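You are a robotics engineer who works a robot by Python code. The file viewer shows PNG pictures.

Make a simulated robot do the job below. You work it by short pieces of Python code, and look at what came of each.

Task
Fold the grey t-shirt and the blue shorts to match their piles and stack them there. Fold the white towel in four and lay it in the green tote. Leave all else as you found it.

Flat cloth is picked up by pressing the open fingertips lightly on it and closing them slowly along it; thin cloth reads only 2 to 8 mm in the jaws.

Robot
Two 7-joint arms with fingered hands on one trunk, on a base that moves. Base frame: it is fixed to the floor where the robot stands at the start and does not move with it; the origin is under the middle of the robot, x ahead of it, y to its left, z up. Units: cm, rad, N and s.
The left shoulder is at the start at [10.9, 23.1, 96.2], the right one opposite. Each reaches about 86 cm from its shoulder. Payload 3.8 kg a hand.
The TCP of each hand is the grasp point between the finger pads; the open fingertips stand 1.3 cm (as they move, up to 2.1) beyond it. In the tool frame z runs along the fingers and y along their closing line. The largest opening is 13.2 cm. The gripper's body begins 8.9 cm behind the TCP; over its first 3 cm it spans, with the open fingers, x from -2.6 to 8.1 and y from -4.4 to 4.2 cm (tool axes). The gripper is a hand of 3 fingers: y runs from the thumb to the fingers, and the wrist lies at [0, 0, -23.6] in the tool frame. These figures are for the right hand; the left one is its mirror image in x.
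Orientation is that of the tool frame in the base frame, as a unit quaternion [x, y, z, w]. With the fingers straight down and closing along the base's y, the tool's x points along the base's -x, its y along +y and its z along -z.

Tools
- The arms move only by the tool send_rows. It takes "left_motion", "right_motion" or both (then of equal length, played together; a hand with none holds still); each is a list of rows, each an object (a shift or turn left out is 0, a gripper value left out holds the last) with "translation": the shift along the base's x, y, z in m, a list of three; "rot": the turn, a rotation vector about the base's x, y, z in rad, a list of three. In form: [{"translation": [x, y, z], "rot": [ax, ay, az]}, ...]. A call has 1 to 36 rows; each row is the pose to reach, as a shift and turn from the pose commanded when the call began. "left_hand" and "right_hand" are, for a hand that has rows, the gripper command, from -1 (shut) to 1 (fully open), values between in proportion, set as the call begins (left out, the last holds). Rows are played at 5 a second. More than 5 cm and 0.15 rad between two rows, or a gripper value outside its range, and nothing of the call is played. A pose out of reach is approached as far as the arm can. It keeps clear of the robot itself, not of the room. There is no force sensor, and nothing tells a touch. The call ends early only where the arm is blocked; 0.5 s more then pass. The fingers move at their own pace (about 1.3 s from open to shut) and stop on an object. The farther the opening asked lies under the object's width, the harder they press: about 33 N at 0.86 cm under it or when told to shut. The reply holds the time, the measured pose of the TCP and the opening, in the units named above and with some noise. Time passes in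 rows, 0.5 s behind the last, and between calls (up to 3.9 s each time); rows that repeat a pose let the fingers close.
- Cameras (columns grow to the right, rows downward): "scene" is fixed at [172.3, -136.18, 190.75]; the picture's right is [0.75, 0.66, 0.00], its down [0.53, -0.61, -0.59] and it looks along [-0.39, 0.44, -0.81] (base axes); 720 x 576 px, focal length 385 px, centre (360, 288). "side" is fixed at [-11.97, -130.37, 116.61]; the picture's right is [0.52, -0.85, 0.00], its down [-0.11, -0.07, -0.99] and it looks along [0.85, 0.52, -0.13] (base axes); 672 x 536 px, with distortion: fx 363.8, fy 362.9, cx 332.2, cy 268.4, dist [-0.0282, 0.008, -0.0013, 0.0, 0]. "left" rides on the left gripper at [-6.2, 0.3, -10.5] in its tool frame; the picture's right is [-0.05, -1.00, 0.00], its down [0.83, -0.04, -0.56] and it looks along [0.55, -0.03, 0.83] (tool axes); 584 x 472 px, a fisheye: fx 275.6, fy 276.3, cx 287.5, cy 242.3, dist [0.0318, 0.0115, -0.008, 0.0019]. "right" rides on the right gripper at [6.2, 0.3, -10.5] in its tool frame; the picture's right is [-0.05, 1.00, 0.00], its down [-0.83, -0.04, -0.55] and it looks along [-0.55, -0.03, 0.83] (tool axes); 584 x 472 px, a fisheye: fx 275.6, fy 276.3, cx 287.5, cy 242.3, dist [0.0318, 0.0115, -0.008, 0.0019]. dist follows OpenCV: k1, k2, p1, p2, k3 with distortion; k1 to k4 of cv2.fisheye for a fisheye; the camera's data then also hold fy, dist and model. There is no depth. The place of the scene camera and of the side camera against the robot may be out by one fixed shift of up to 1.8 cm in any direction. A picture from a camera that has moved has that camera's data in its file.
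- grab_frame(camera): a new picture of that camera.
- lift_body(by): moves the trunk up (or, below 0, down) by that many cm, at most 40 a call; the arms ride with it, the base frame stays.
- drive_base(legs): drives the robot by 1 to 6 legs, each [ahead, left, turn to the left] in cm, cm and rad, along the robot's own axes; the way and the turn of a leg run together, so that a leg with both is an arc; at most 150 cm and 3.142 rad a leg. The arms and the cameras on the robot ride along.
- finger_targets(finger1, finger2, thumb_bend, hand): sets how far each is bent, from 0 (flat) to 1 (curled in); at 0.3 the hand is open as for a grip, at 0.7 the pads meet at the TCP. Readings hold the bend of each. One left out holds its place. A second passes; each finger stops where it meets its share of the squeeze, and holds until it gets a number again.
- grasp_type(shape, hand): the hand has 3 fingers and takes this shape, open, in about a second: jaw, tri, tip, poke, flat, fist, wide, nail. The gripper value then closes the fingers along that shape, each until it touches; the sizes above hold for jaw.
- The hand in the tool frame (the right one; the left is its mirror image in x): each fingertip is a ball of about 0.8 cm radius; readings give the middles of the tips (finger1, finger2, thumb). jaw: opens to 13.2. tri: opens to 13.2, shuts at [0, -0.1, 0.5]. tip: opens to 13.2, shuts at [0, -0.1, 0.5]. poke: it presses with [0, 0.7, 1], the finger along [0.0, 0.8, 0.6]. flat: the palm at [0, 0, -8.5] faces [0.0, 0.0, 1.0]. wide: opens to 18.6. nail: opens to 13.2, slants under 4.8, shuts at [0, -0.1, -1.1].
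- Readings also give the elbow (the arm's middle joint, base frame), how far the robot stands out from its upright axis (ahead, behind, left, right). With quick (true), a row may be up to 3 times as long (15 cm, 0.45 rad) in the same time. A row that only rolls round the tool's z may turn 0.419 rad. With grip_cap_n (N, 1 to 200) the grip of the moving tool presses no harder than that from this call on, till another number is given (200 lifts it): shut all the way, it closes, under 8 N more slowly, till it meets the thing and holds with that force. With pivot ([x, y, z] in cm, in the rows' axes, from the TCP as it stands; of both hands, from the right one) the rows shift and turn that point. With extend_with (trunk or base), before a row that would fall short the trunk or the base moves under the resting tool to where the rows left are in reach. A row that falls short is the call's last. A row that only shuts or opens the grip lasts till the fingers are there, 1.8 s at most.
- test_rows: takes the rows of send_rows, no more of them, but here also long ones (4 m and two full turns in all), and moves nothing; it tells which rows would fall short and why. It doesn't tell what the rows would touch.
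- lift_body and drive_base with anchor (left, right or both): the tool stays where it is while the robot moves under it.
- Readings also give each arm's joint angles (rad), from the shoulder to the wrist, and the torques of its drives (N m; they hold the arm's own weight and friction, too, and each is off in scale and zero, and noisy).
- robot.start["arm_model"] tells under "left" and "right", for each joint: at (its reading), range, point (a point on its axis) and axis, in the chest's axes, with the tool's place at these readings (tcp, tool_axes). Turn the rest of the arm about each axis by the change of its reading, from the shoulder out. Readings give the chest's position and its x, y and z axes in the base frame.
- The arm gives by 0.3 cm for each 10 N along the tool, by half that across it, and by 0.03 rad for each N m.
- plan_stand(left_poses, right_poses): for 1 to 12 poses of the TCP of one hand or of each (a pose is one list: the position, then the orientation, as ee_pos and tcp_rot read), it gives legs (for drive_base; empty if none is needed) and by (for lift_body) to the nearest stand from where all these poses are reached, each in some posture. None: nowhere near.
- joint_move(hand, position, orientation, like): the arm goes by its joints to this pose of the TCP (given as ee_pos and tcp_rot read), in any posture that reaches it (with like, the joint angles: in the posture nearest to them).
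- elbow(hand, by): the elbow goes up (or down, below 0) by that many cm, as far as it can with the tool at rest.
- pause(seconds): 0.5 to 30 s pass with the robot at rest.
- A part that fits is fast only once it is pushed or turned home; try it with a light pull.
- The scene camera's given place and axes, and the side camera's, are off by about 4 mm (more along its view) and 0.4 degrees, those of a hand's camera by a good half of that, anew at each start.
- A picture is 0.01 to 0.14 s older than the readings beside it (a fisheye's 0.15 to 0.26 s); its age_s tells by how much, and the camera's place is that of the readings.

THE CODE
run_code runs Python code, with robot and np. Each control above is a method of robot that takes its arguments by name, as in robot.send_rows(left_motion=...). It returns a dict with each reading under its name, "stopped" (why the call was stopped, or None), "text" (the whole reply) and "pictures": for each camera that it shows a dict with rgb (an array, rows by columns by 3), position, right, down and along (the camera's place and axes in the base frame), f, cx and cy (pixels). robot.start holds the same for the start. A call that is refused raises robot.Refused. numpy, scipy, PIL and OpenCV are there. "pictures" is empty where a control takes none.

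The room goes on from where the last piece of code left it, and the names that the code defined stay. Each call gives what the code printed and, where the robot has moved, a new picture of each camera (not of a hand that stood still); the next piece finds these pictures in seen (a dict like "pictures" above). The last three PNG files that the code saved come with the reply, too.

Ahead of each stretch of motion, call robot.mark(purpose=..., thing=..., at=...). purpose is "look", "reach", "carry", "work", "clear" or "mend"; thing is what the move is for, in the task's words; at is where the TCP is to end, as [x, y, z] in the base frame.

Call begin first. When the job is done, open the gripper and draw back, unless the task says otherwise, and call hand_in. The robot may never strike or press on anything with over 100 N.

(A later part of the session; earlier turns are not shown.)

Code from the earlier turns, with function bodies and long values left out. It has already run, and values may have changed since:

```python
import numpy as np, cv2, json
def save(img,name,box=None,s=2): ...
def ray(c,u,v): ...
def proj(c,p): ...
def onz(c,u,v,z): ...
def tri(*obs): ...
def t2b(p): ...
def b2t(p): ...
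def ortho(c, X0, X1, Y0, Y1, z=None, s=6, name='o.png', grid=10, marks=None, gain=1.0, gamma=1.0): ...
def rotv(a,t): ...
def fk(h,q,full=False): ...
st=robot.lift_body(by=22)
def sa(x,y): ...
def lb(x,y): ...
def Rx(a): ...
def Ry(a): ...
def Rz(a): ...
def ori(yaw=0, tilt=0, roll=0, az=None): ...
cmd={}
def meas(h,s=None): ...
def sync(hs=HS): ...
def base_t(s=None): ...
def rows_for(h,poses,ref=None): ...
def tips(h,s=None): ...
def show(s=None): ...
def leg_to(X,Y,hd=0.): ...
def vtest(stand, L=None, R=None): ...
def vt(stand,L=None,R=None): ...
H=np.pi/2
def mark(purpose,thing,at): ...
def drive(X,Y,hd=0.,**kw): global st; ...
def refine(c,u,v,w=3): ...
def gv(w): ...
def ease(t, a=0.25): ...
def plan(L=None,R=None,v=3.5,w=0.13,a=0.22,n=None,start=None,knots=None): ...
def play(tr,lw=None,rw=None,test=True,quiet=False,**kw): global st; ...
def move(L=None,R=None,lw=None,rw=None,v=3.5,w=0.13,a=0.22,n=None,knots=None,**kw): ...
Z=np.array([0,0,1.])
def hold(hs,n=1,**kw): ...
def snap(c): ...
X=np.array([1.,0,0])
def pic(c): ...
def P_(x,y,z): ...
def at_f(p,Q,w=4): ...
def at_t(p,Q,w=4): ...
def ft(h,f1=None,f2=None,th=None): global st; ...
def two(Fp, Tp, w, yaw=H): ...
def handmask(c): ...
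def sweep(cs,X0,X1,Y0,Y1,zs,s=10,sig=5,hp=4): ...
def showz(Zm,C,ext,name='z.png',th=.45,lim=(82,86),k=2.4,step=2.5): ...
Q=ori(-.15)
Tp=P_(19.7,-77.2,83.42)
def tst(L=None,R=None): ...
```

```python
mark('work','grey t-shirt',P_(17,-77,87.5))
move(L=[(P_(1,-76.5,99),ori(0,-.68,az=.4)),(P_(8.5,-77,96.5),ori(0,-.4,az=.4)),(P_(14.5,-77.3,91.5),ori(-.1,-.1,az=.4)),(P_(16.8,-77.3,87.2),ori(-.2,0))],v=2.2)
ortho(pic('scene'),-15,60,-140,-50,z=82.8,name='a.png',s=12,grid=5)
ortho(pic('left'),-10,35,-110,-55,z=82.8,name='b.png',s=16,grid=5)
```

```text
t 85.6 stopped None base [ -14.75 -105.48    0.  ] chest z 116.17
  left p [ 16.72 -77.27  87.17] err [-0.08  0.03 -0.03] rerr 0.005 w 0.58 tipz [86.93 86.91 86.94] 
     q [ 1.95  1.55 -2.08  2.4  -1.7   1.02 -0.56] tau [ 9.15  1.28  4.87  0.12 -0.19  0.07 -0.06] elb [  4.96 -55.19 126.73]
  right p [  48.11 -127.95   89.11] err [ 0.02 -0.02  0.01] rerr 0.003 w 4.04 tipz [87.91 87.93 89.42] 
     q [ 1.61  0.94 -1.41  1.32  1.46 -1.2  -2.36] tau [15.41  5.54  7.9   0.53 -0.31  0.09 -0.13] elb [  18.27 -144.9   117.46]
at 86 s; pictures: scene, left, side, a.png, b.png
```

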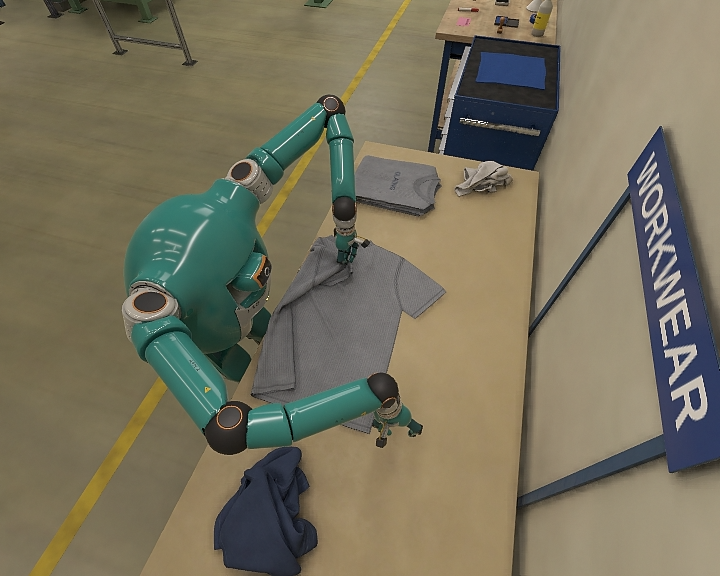

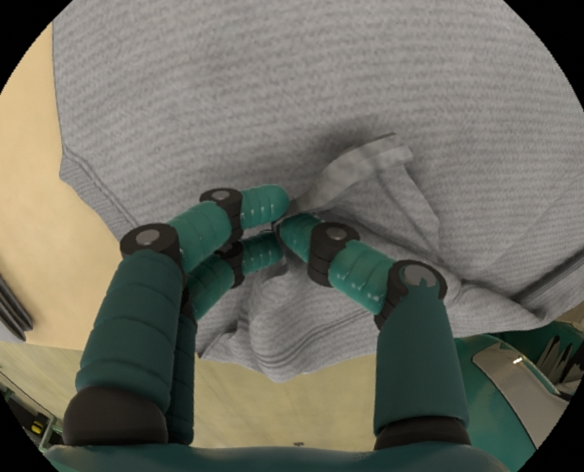

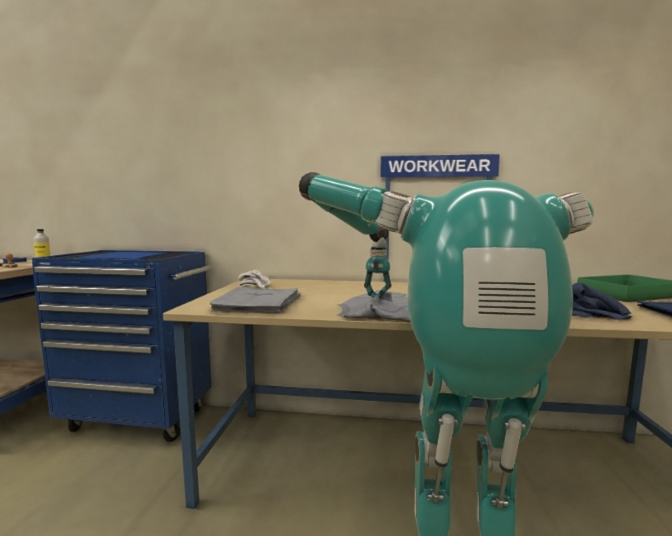

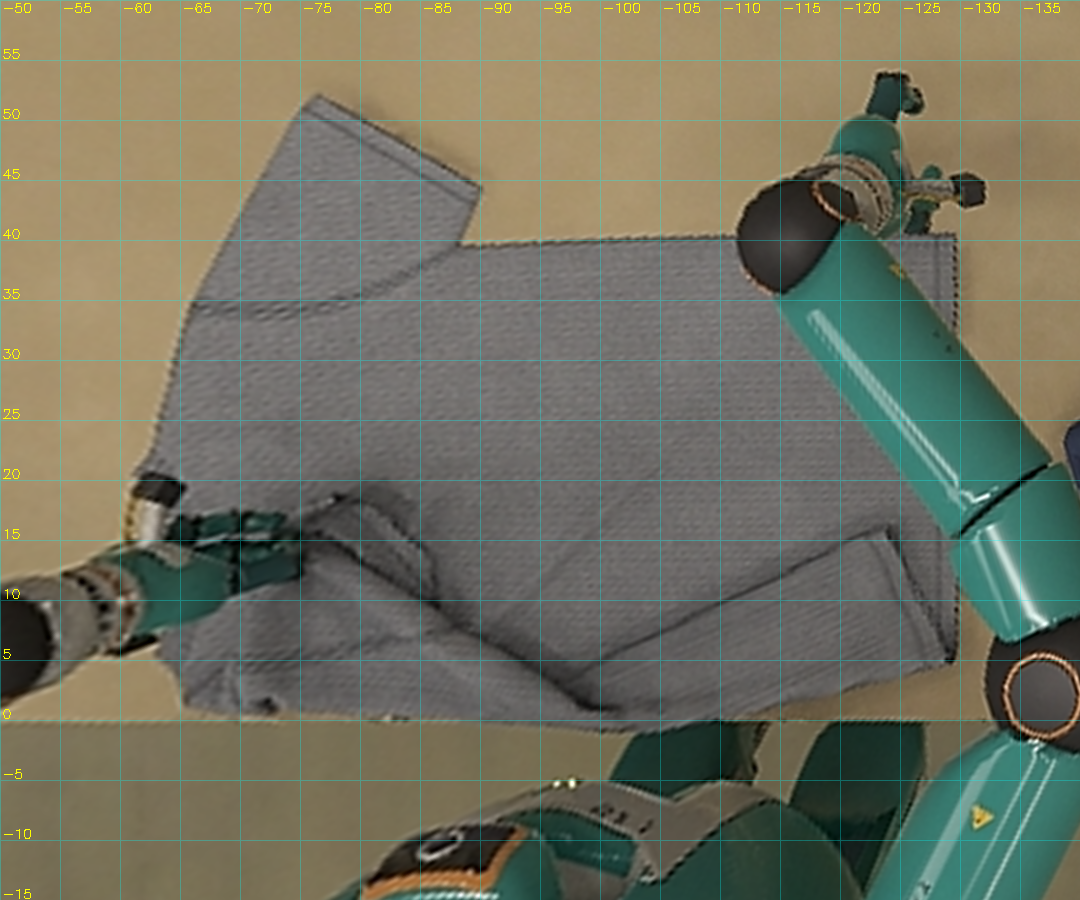

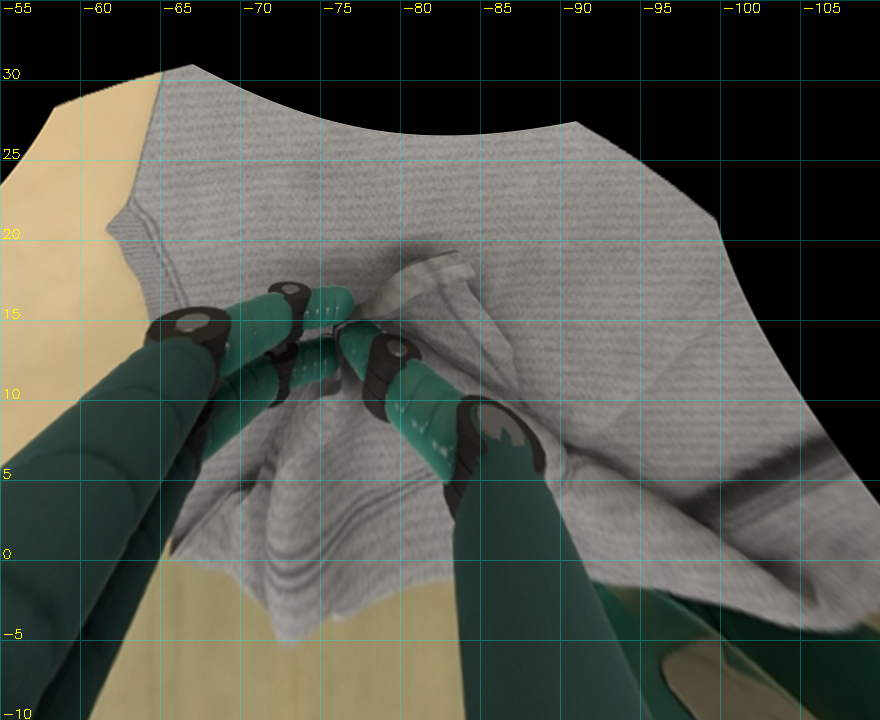

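```python
nR=np.array([.91,.42,0]); Q=ori(H+.43)
Sx=P_(15.0,-121.8,0)
Fp=Sx-nR*4.0+Z*83.5
p=at_f(Fp,Q,4.4)
mark('mend','grey t-shirt',p[0])
move(R=[(p[0]+X*6+Z*6,ori(H+.35)),(p[0]+Z*3,Q)],rw=4.4,v=3)
print(tips('right'))
ortho(pic('right'),-5,30,-140,-100,z=83,name='b.png',s=20,grid=5,marks=tips('right'))
```

```text
t 89.8 stopped None base [ -14.75 -105.48    0.  ] chest z 116.42
  left p [ 16.72 -77.27  87.2 ] err [-0.08  0.03  0.  ] rerr 0.004 w 0.58 tipz [86.96 86.94 86.97] 
     q [ 1.95  1.54 -2.09  2.4  -1.71  1.01 -0.56] tau [ 8.9   1.4   4.78  0.03 -0.07  0.02 -0.1 ] elb [  5.13 -54.97 126.99]
  right p [  14.07 -122.18   86.98] err [-0.06  0.03 -0.02] rerr 0.003 w 4.39 tipz [86.44 86.47 86.63] 
     q [ 1.52  1.16 -1.48  2.47  1.35 -1.35 -1.92] tau [ 9.21  4.17  6.16  2.31 -0.07 -0.09 -0.04] elb [  13.48 -151.09  117.9 ]
[[  11.83 -124.53   86.44]
 [  10.88 -122.32   86.47]
 [  16.83 -120.86   86.63]]
at 90 s; pictures: scene, right, side, b.png
```

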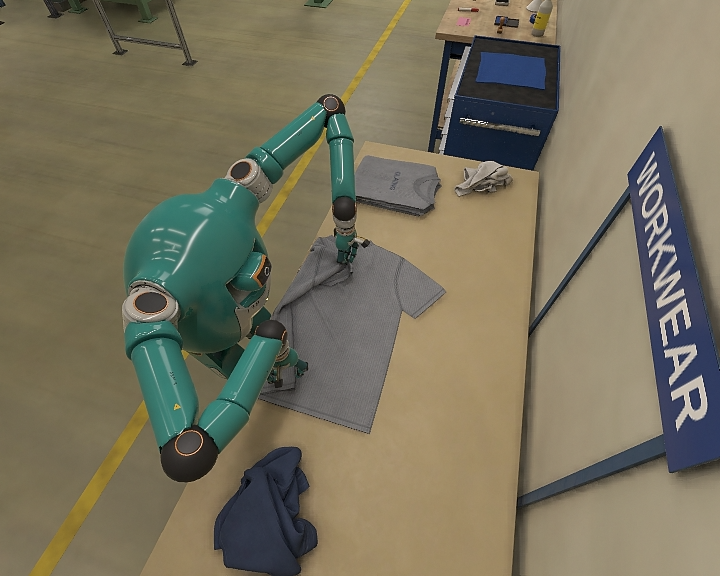

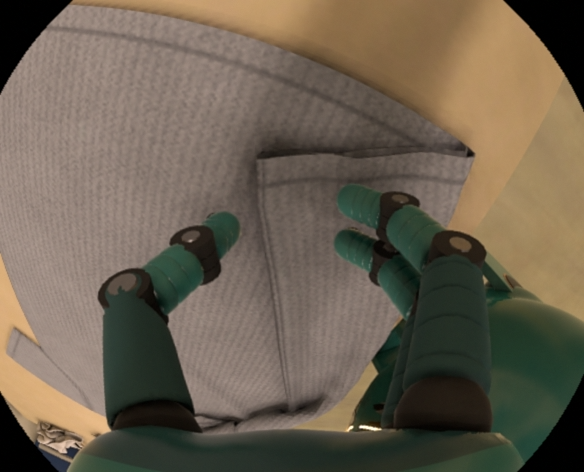

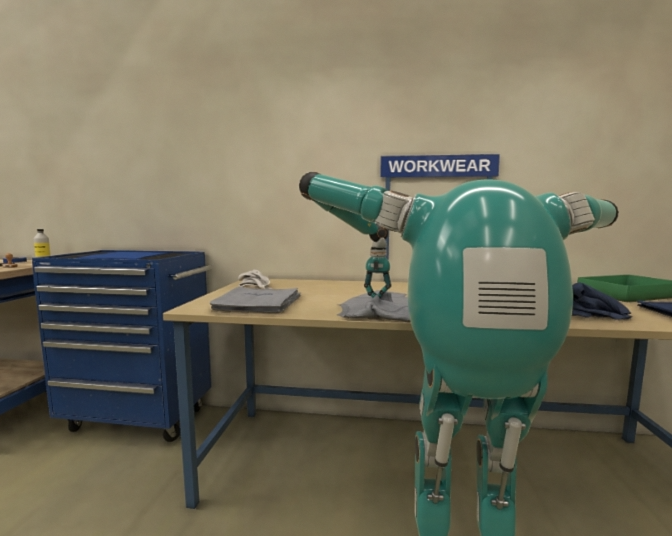

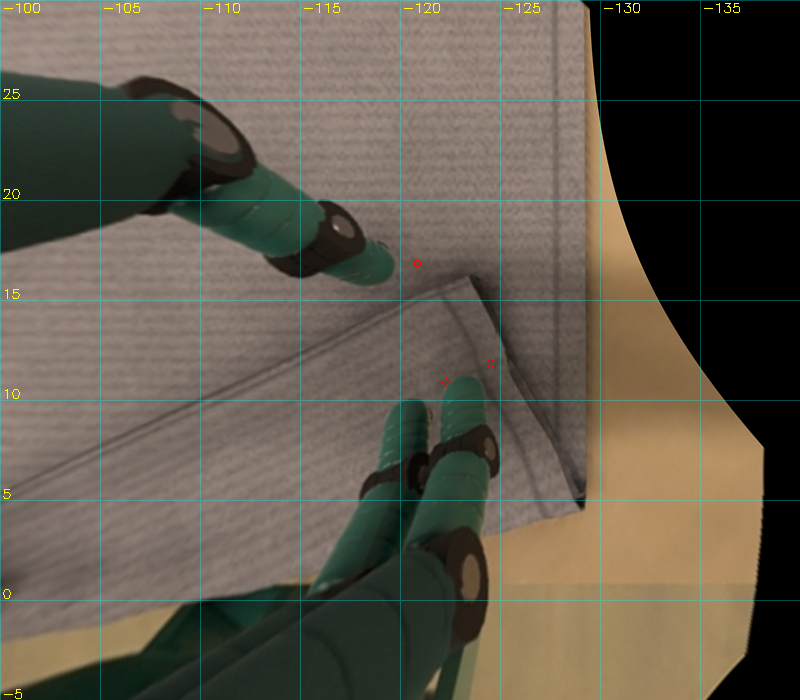

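```python
Q=ori(H+.43,-.045,az=.43)
Fp=Sx-nR*4.0+Z*83.5+P_(-.1,.2,0)
move(R=[at_f(Fp,Q,4.4)],v=1.3,quiet=True); print(tips('right'))
move(R=[at_f(Fp+nR*.3,Q,2.0)],rw=2,n=2,a=.01,grip_cap_n=7,quiet=True); print(tips('right'))
save(pic('right')['rgb'],'a.png',(150,110,450,360),3)
move(R=[at_f(Fp+nR*.6,Q,0)],rw=0,n=2,a=.01,grip_cap_n=7,quiet=True)
hold(['right'],2,rw=0,grip_cap_n=25)
```

```text
[[  11.85 -124.42   83.59]
 [  10.91 -122.2    83.61]
 [  16.85 -120.75   83.5 ]]
[[  12.22 -124.33   83.55]
 [  11.17 -122.08   83.58]
 [  14.82 -121.78   83.5 ]]
t 94.5 stopped None base [ -14.75 -105.48    0.  ] chest z 116.38
  left p [ 16.75 -77.01  87.29] err [-0.05  0.29  0.09] rerr 0.004 w 0.58 tipz [87.05 87.03 87.06] 
     q [ 1.95  1.54 -2.08  2.4  -1.71  1.02 -0.56] tau [ 8.97  1.09  4.53 -0.15 -0.06  0.02 -0.11] elb [  5.06 -54.96 126.83]
  right p [  12.74 -122.69   84.07] err [ 0.15 -0.03  0.11] rerr 0.004 w 0.46 tipz [83.79 83.79 83.86] 
     q [ 1.49  1.13 -1.54  2.45  1.29 -1.33 -1.9 ] tau [ 9.38  4.38  5.9   2.76 -0.16 -0.06 -0.03] elb [  13.92 -150.96  116.19]
at 95 s; pictures: scene, right, side, a.png
```

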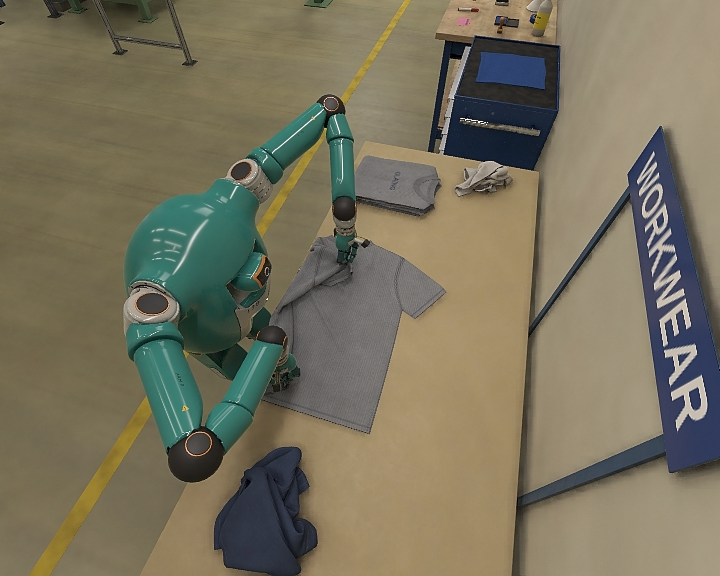

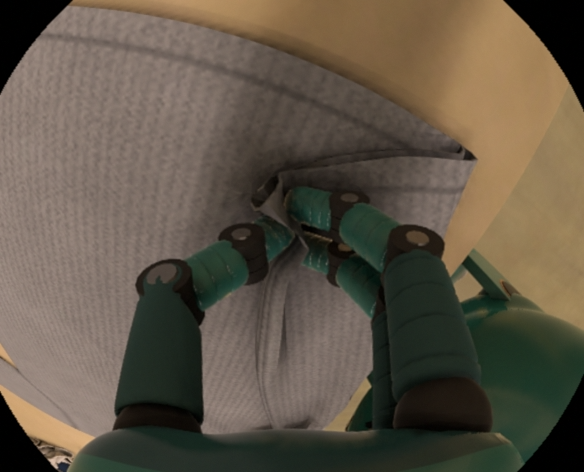

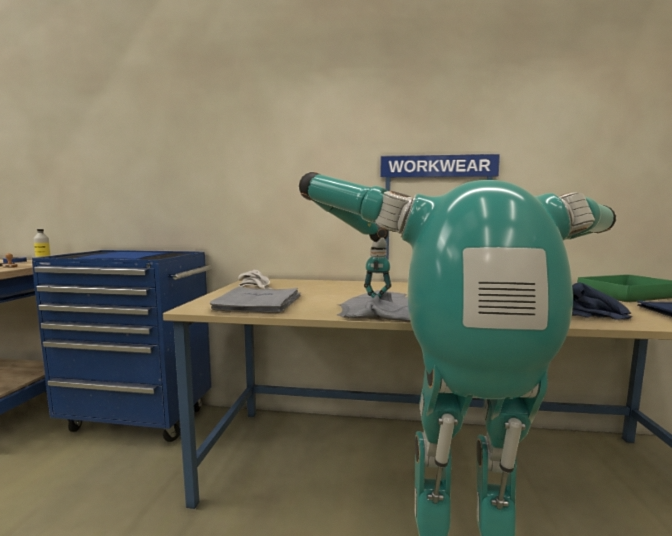

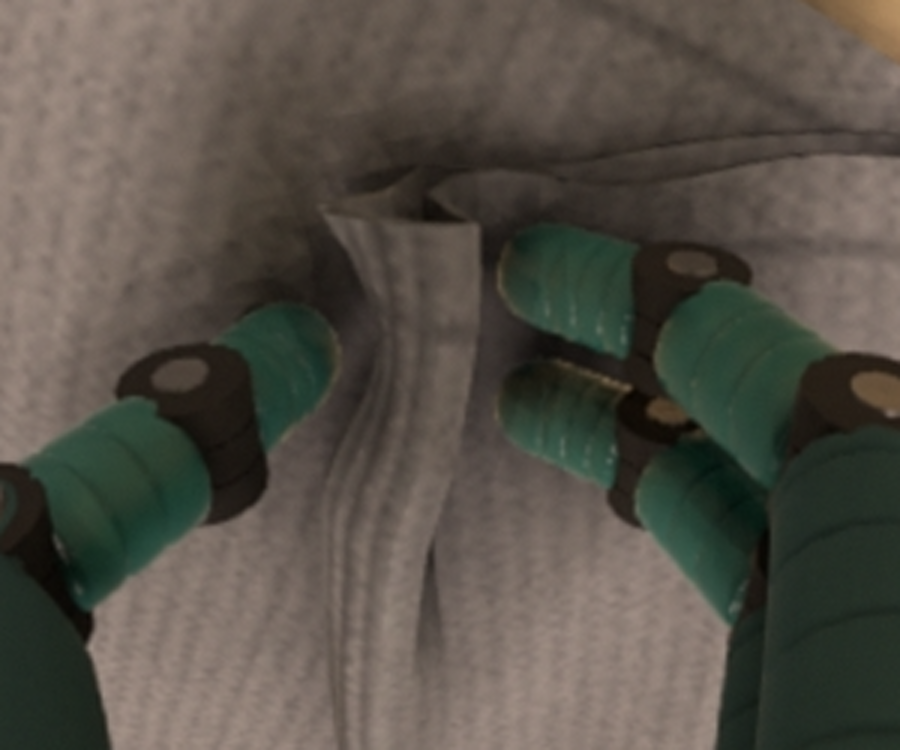

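```python
mark('mend','grey t-shirt',P_(3,-128,91))
move(L=[(P_(13,-76.8,92.5),ori(-.1,-.15,az=.4)),(P_(7,-76.3,97),ori(0,-.5,az=.4))],R=[(P_(9,-125,88.5),ori(H+.25,-.25,az=-.3)),(P_(3,-128,91),ori(H+.05,-.6,az=-.4))],v=2)
ortho(pic('scene'),-15,60,-140,-50,z=82.8,name='a.png',s=12,grid=5)
```

```text
t 97.2 stopped None base [ -14.75 -105.48    0.  ] chest z 116.38
  left p [  6.93 -76.11  96.99] err [-0.07  0.19 -0.01] rerr 0.003 w 0.57 tipz [96.11 97.17 96.91] 
     q [ 2.06  1.81 -1.98  2.36 -0.99  1.41 -0.81] tau [ 6.06 -0.55  4.94 -1.28  0.43  0.22 -0.13] elb [ -2.91 -52.17 127.56]
  right p [   3.07 -128.07   91.29] err [ 0.07 -0.07  0.29] rerr 0.006 w 0.44 tipz [91.09 91.58 90.85] 
     q [ 1.4   1.57 -1.44  2.45  2.04 -1.25 -2.18] tau [ 6.43  5.39  5.55  1.96  0.44 -0.2  -0.05] elb [   3.27 -158.43  120.98]
at 97 s; pictures: scene, right, left, side, a.png
```

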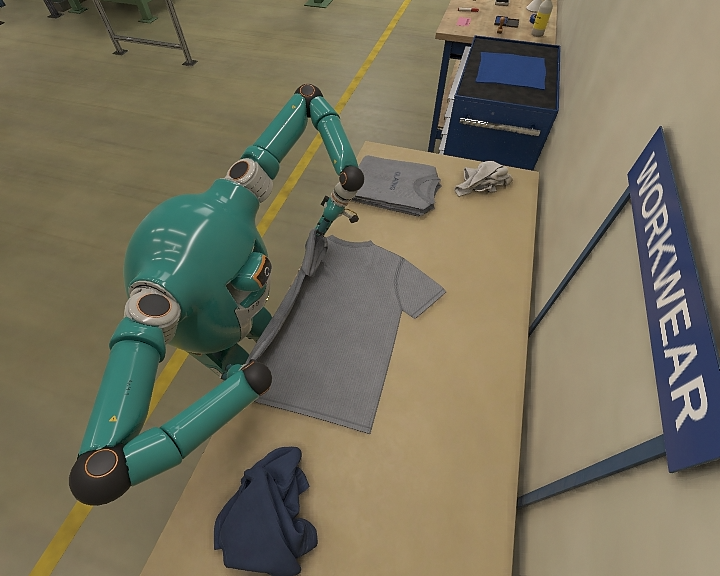

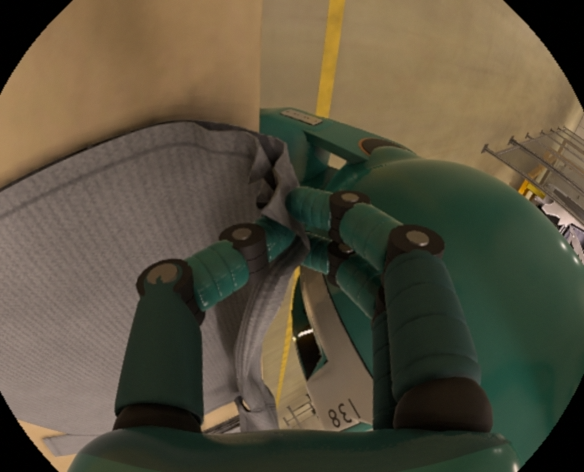

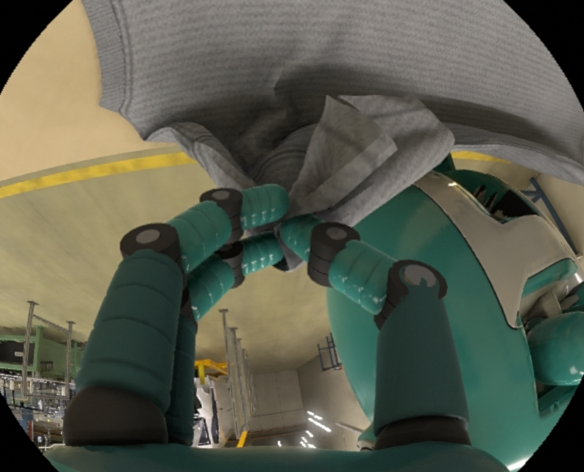

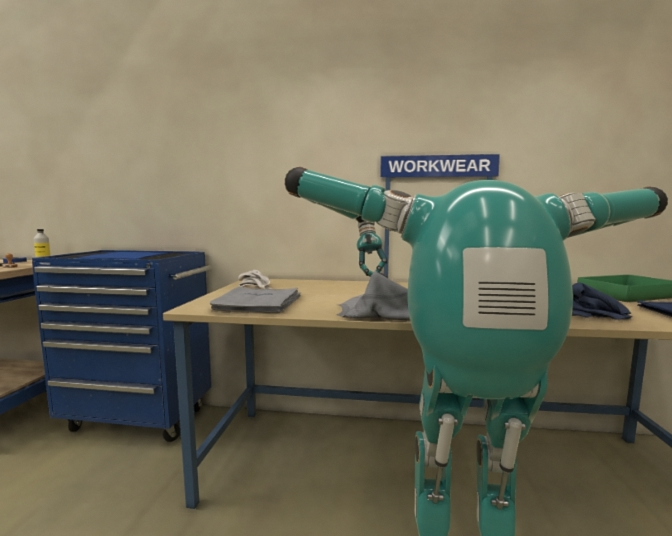

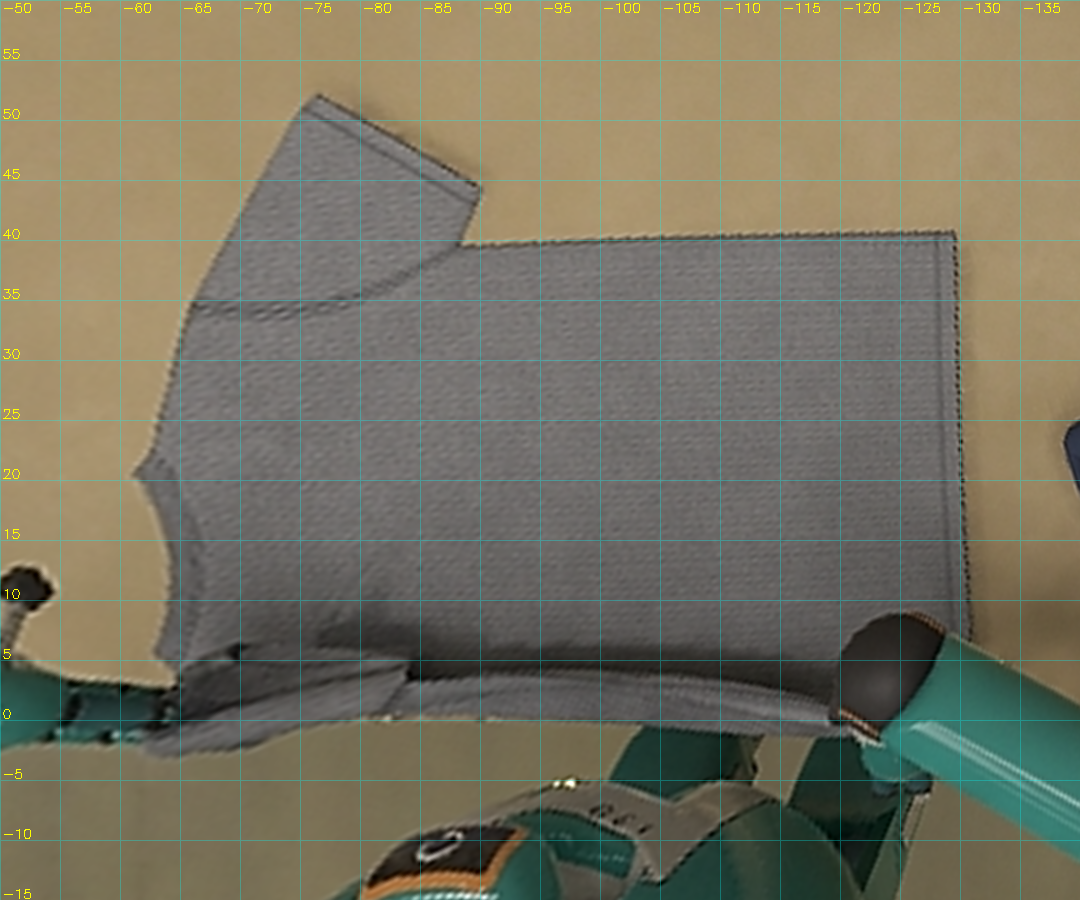

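```python
mark('work','grey t-shirt',P_(18.5,-77,85.5))
move(L=[(P_(14.5,-76.6,92.5),ori(-.1,-.15,az=.4)),(P_(18.5,-76.8,86),ori(-.15,0.05,az=0))],R=[(P_(8,-128.4,89),ori(H+.05,-.35,az=-.3)),(P_(10.8,-128.5,85.0),ori(H,-.15,az=0))],v=2)
ortho(pic('scene'),-15,60,-140,-50,z=82.8,name='a.png',s=12,grid=5)
```

```text
t 100.3 stopped None base [ -14.75 -105.48    0.  ] chest z 116.47
  left p [ 18.5  -76.81  85.97] err [ 0.   -0.01 -0.03] rerr 0.006 w 0.57 tipz [85.8  85.66 85.73] 
     q [ 1.91  1.52 -2.09  2.37 -1.79  0.97 -0.48] tau [ 9.52  2.12  4.73  0.37 -0.17  0.05 -0.08] elb [  5.99 -55.16 126.3 ]
  right p [  10.76 -128.51   84.92] err [-0.04 -0.01 -0.08] rerr 0.005 w 0.44 tipz [84.72 84.57 84.62] 
     q [ 1.43  1.37 -1.52  2.47  1.44 -1.27 -1.74] tau [ 8.44  5.58  5.48  2.47  0.03 -0.17 -0.1 ] elb [   8.44 -155.93  118.77]
at 101 s; pictures: scene, right, left, side, a.png
```

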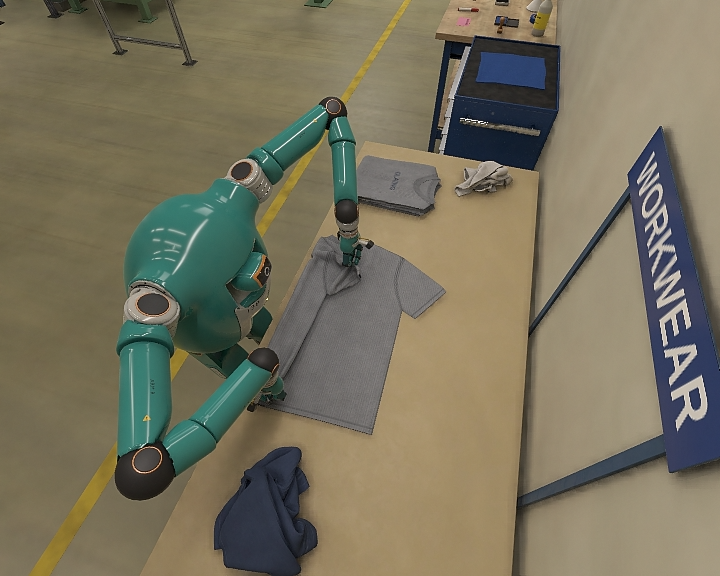

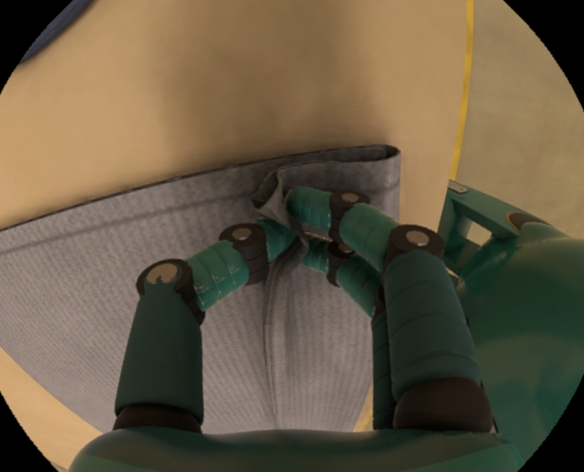

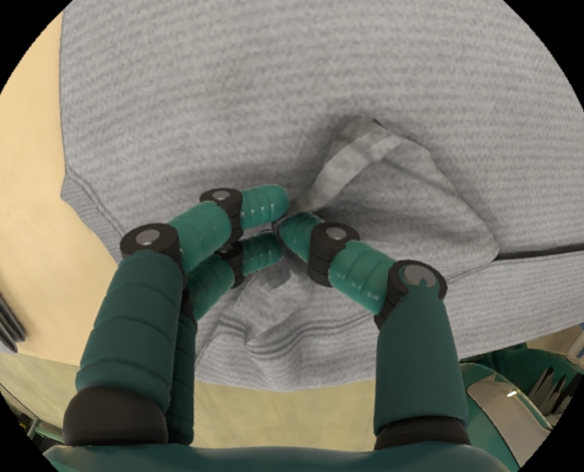

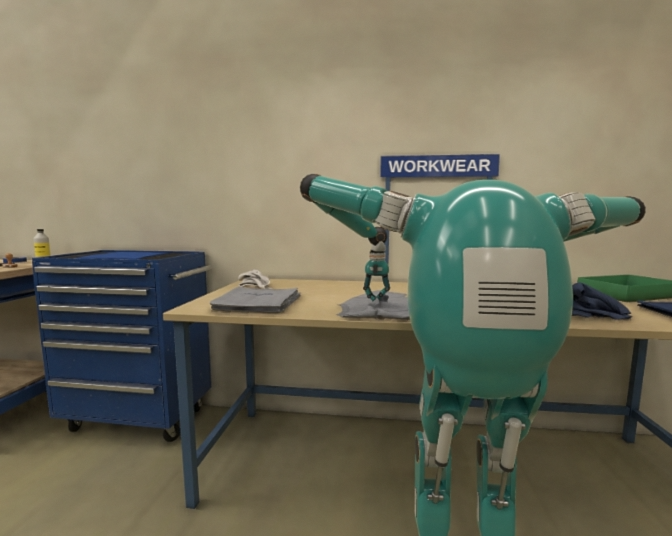

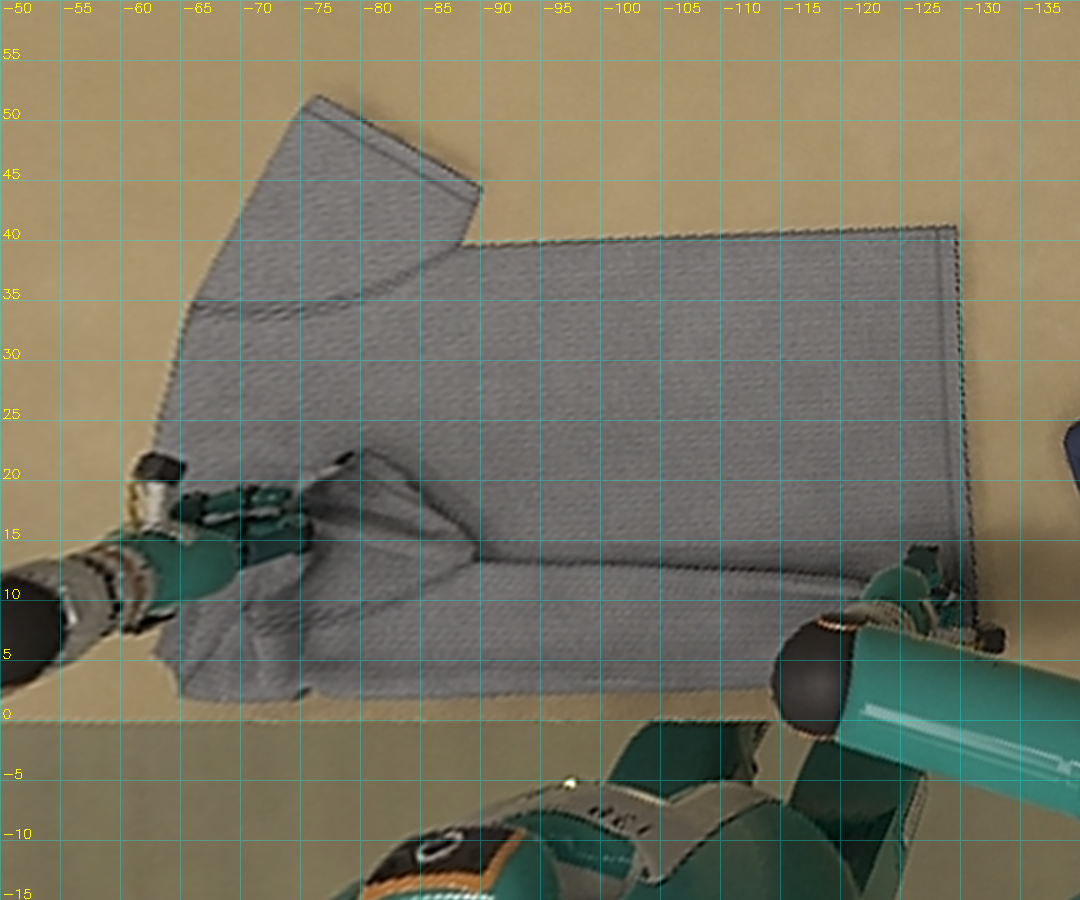

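```python
mark('clear','grey t-shirt',P_(20,-77,92))
QL=ori(-.15);QR=ori(H,-.08,az=0)
move(L=[(P_(18.7,-76.8,84.5),QL)],R=[(P_(11,-128.5,84.3),QR)],n=1,quiet=True)
move(L=[(P_(18.7,-77.3,84.4),QL)],R=[(P_(13.2,-128.5,84.3),QR)],lw=6,rw=4.5,n=2,a=.01,quiet=True)
move(L=[(P_(19,-77.3,88),QL),(P_(27,-76,94),ori(.3))],R=[(P_(13.7,-128.5,88),QR),(P_(22,-128,92),ori(H))],v=3)
ortho(pic('scene'),-15,60,-140,-50,z=82.8,name='a.png',s=12,grid=5)
```

```text
t 104.6 stopped None base [ -14.75 -105.48    0.  ] chest z 116.38
  left p [ 26.9  -75.95  94.14] err [-0.1   0.05  0.14] rerr 0.005 w 6.0 tipz [93.68 93.72 93.78] 
     q [ 2.07  1.46 -1.98  2.04 -1.35  1.16 -0.41] tau [10.8   1.22  5.99 -1.38 -0.01 -0.01 -0.09] elb [  7.36 -56.76 129.14]
  right p [  22.12 -128.03   92.12] err [ 0.12 -0.03  0.12] rerr 0.006 w 4.63 tipz [91.65 91.62 91.68] 
     q [ 1.61  1.36 -1.41  2.24  1.6  -1.35 -1.91] tau [10.39  5.02  7.14  1.06 -0.11 -0.05 -0.08] elb [   9.75 -154.26  122.18]
at 105 s; pictures: scene, right, left, side, a.png
```

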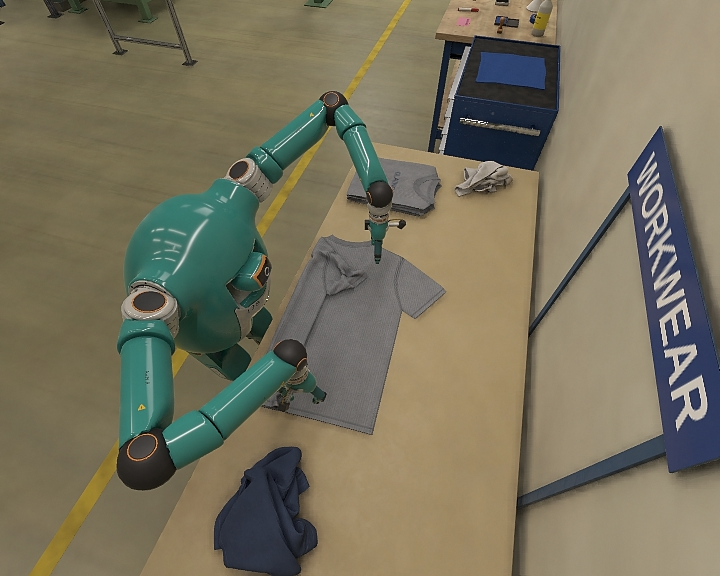

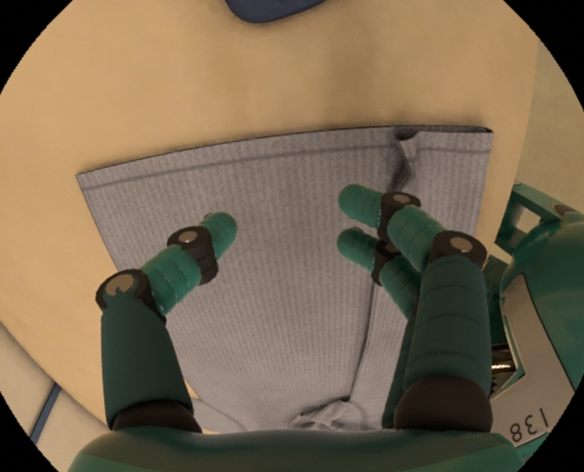

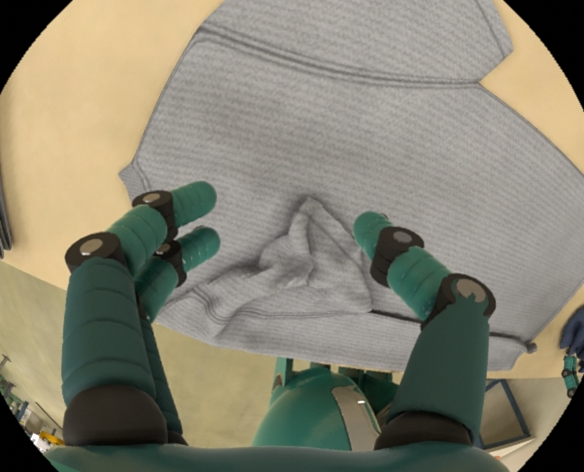

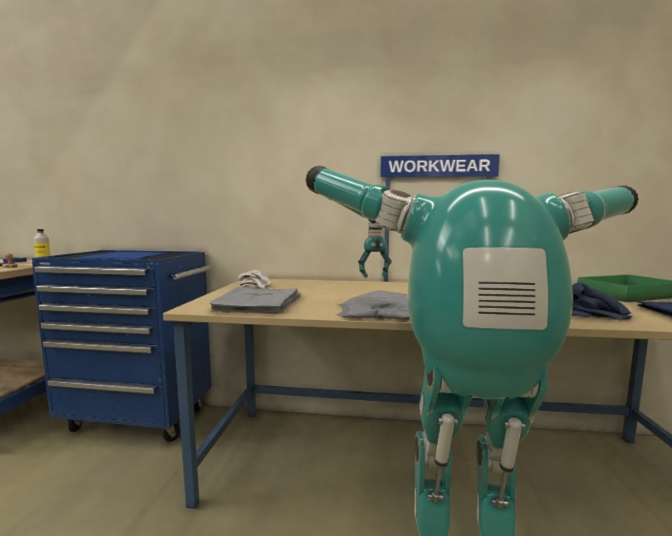

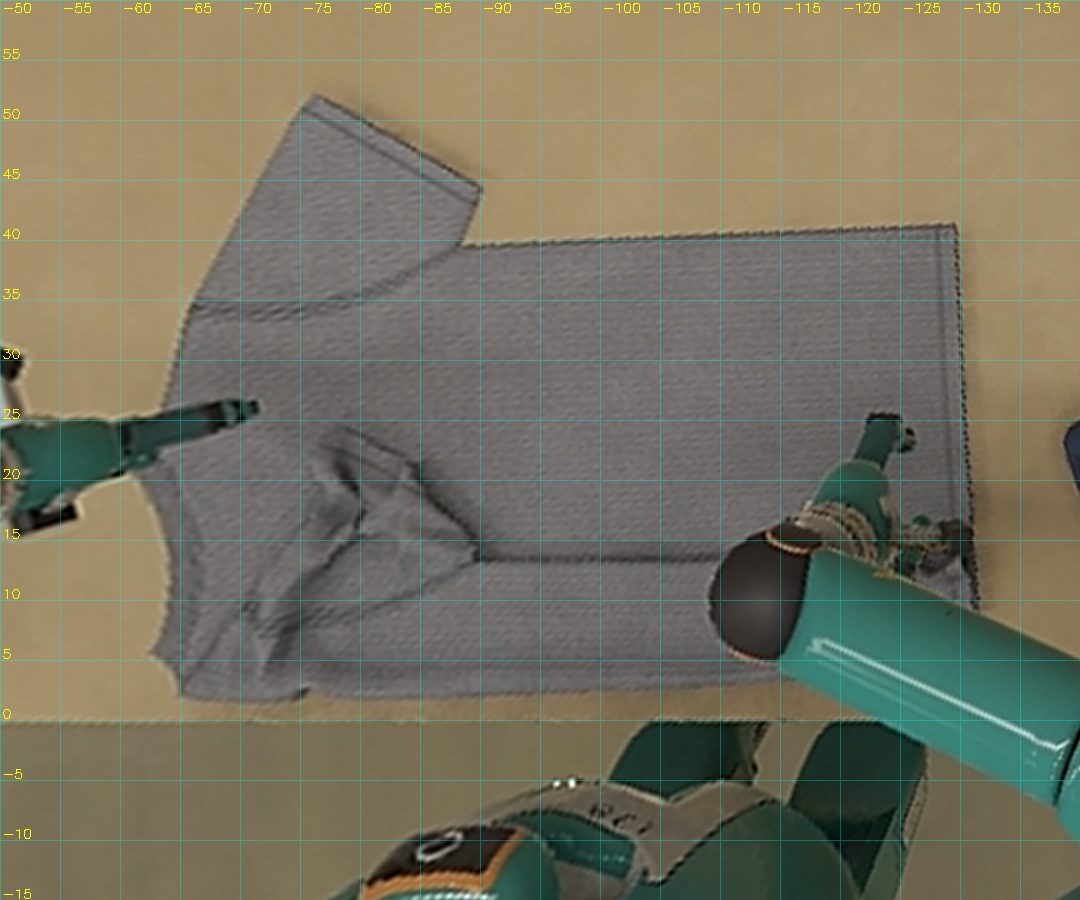

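```python
bS=np.array([-.966,-.259,0]); A=P_(52.1,-76.3,0)
FL=A+bS*5.8; QL=ori(H+.26,-.012,az=.26)
FR=P_(41.1-5.1,-127.6,0); QR=ori(H+.04,-.012,az=0)
pL=at_f(FL+Z*82.85,QL,3); pR=at_f(FR+Z*82.9,QR,3)
print(tst(L=[(pL[0]+Z*3,QL),pL],R=[(pR[0]+Z*3,QR),pR]))
```

```text
every row is in reach
at 105 s; pictures: scene, side
```

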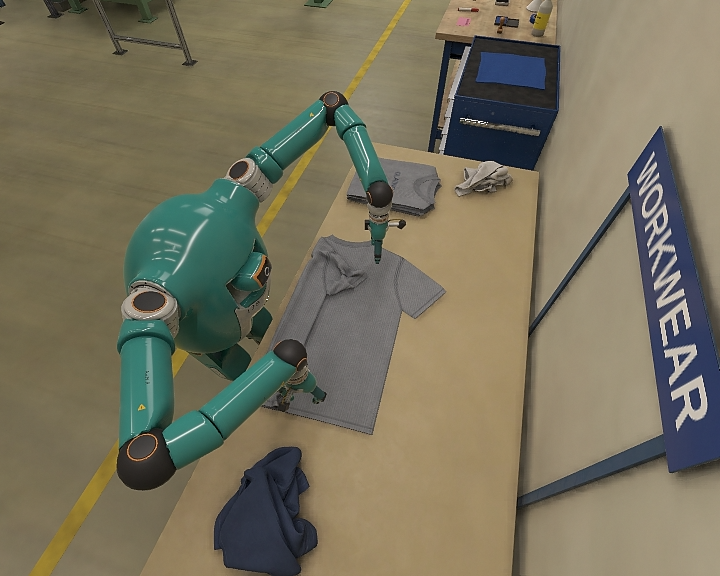

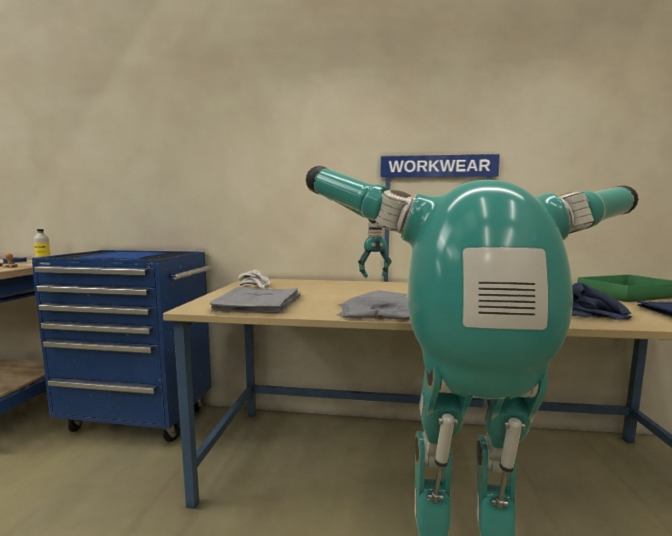

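```python
mark('reach','grey t-shirt',pL[0])
move(L=[(pL[0]+Z*3-X*.5,QL),(pL[0]+Z*.6,QL),pL],R=[(pR[0]+Z*3,QR),(pR[0]+Z*.6,QR),pR],lw=3,rw=3,knots=[12,2,1.5])
print(tips('left'),tips('right'))
```

```text
t 108.9 stopped None base [ -14.75 -105.48    0.  ] chest z 116.38
  left p [ 48.68 -77.12  83.55] err [-0.1   0.07  0.23] rerr 0.003 w 3.08 tipz [83.12 83.11 83.16] 
     q [ 1.72  0.72 -1.96  0.72 -0.99  1.19  0.49] tau [16.08  5.23  2.37 -1.78  0.08  0.15 -0.05] elb [ 21.13 -73.04 117.16]
  right p [  38.39 -127.55   83.54] err [ 0.04 -0.04  0.17] rerr 0.004 w 2.94 tipz [83.16 83.09 83.16] 
     q [ 1.53  0.96 -1.45  1.47  1.58 -1.31 -2.36] tau [13.25  5.22  6.52  1.05 -0.26  0.11 -0.04] elb [  17.14 -146.59  115.62]
[[ 46.16 -76.52  83.12]
 [ 46.79 -78.85  83.11]
 [ 50.98 -76.5   83.16]] [[  36.19 -128.85   83.16]
 [  36.16 -126.4    83.09]
 [  40.83 -127.44   83.16]]
at 109 s; pictures: scene, right, left, side
```

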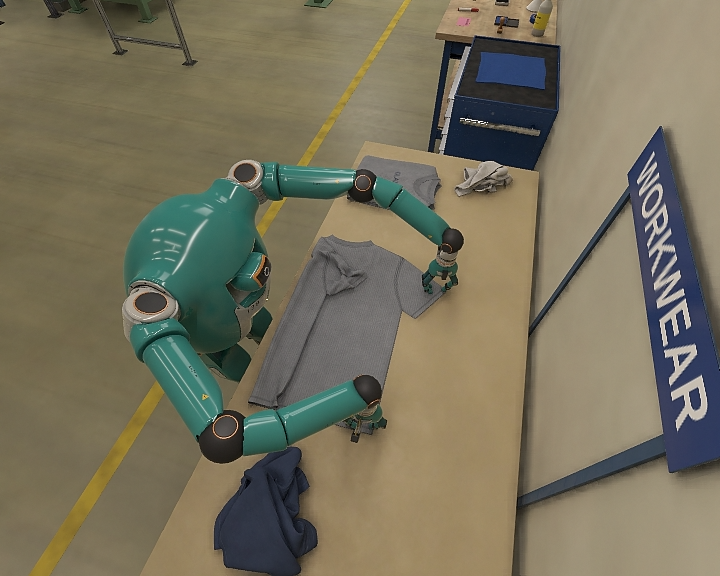

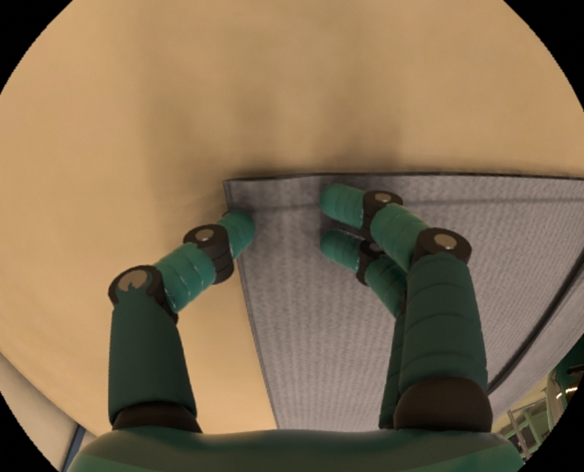

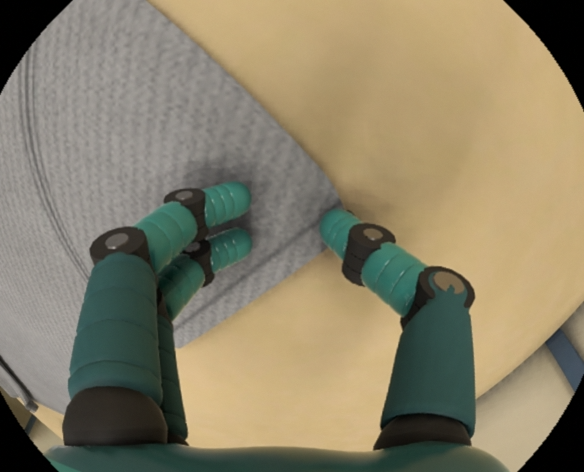

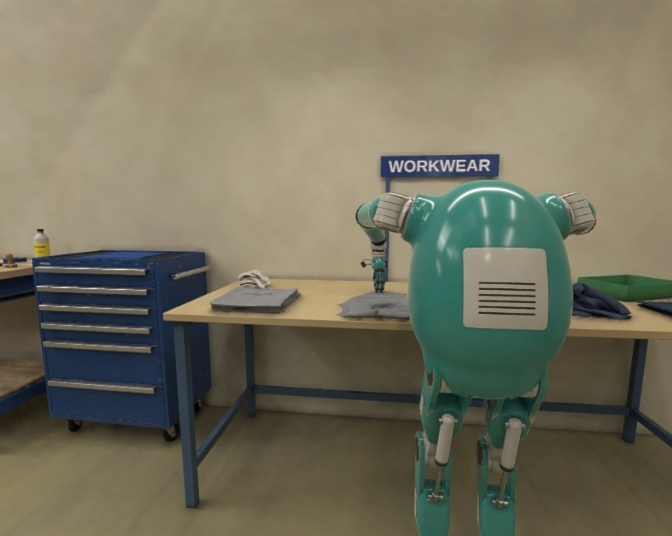

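```python
def pinch(shift={},n=5,dz=0.05):
    # close slowly; shift: hand travel while closing
    tr={h:[(cmd[h][0]+(np.array(s,float)+Z*dz)*(i+1)/n,cmd[h][1]) for i in range(n)] for h,s in shift.items()}
    g={('lw' if h=='left' else 'rw'):0 for h in shift}
    play(tr,test=False,quiet=True,grip_cap_n=7,**g)
    print([st[h+'_width'] for h in shift])
    hold(list(shift),1,grip_cap_n=25,**g)
mark('work','grey t-shirt',pL[0]+bS*1.4)
pinch({'left':bS*1.4,'right':-X*1.4})
save(pic('left')['rgb'],'a.png',(150,110,450,360),3)
save(pic('right')['rgb'],'b.png',(150,110,450,360),3)
```

```text
[0.0, 0.0]
t 111.2 stopped None base [ -14.75 -105.48    0.  ] chest z 116.36
  left p [ 47.35 -77.65  83.69] err [-0.07 -0.09  0.32] rerr 0.003 w 0.0 tipz [83.04 83.06 83.21] 
     q [ 1.76  0.78 -1.98  0.87 -1.01  1.14  0.57] tau [15.41  4.75  2.95 -2.18  0.   -0.13 -0.12] elb [ 20.92 -71.4  118.66]
  right p [  37.13 -127.55   83.56] err [ 0.17 -0.04  0.14] rerr 0.002 w 0.0 tipz [83.05 83.1  83.13] 
     q [ 1.52  1.   -1.44  1.54  1.56 -1.3  -2.32] tau [12.13  6.06  6.14  1.5  -0.23 -0.16  0.  ] elb [  16.71 -147.05  115.62]
at 112 s; pictures: scene, right, left, side, a.png, b.png
```

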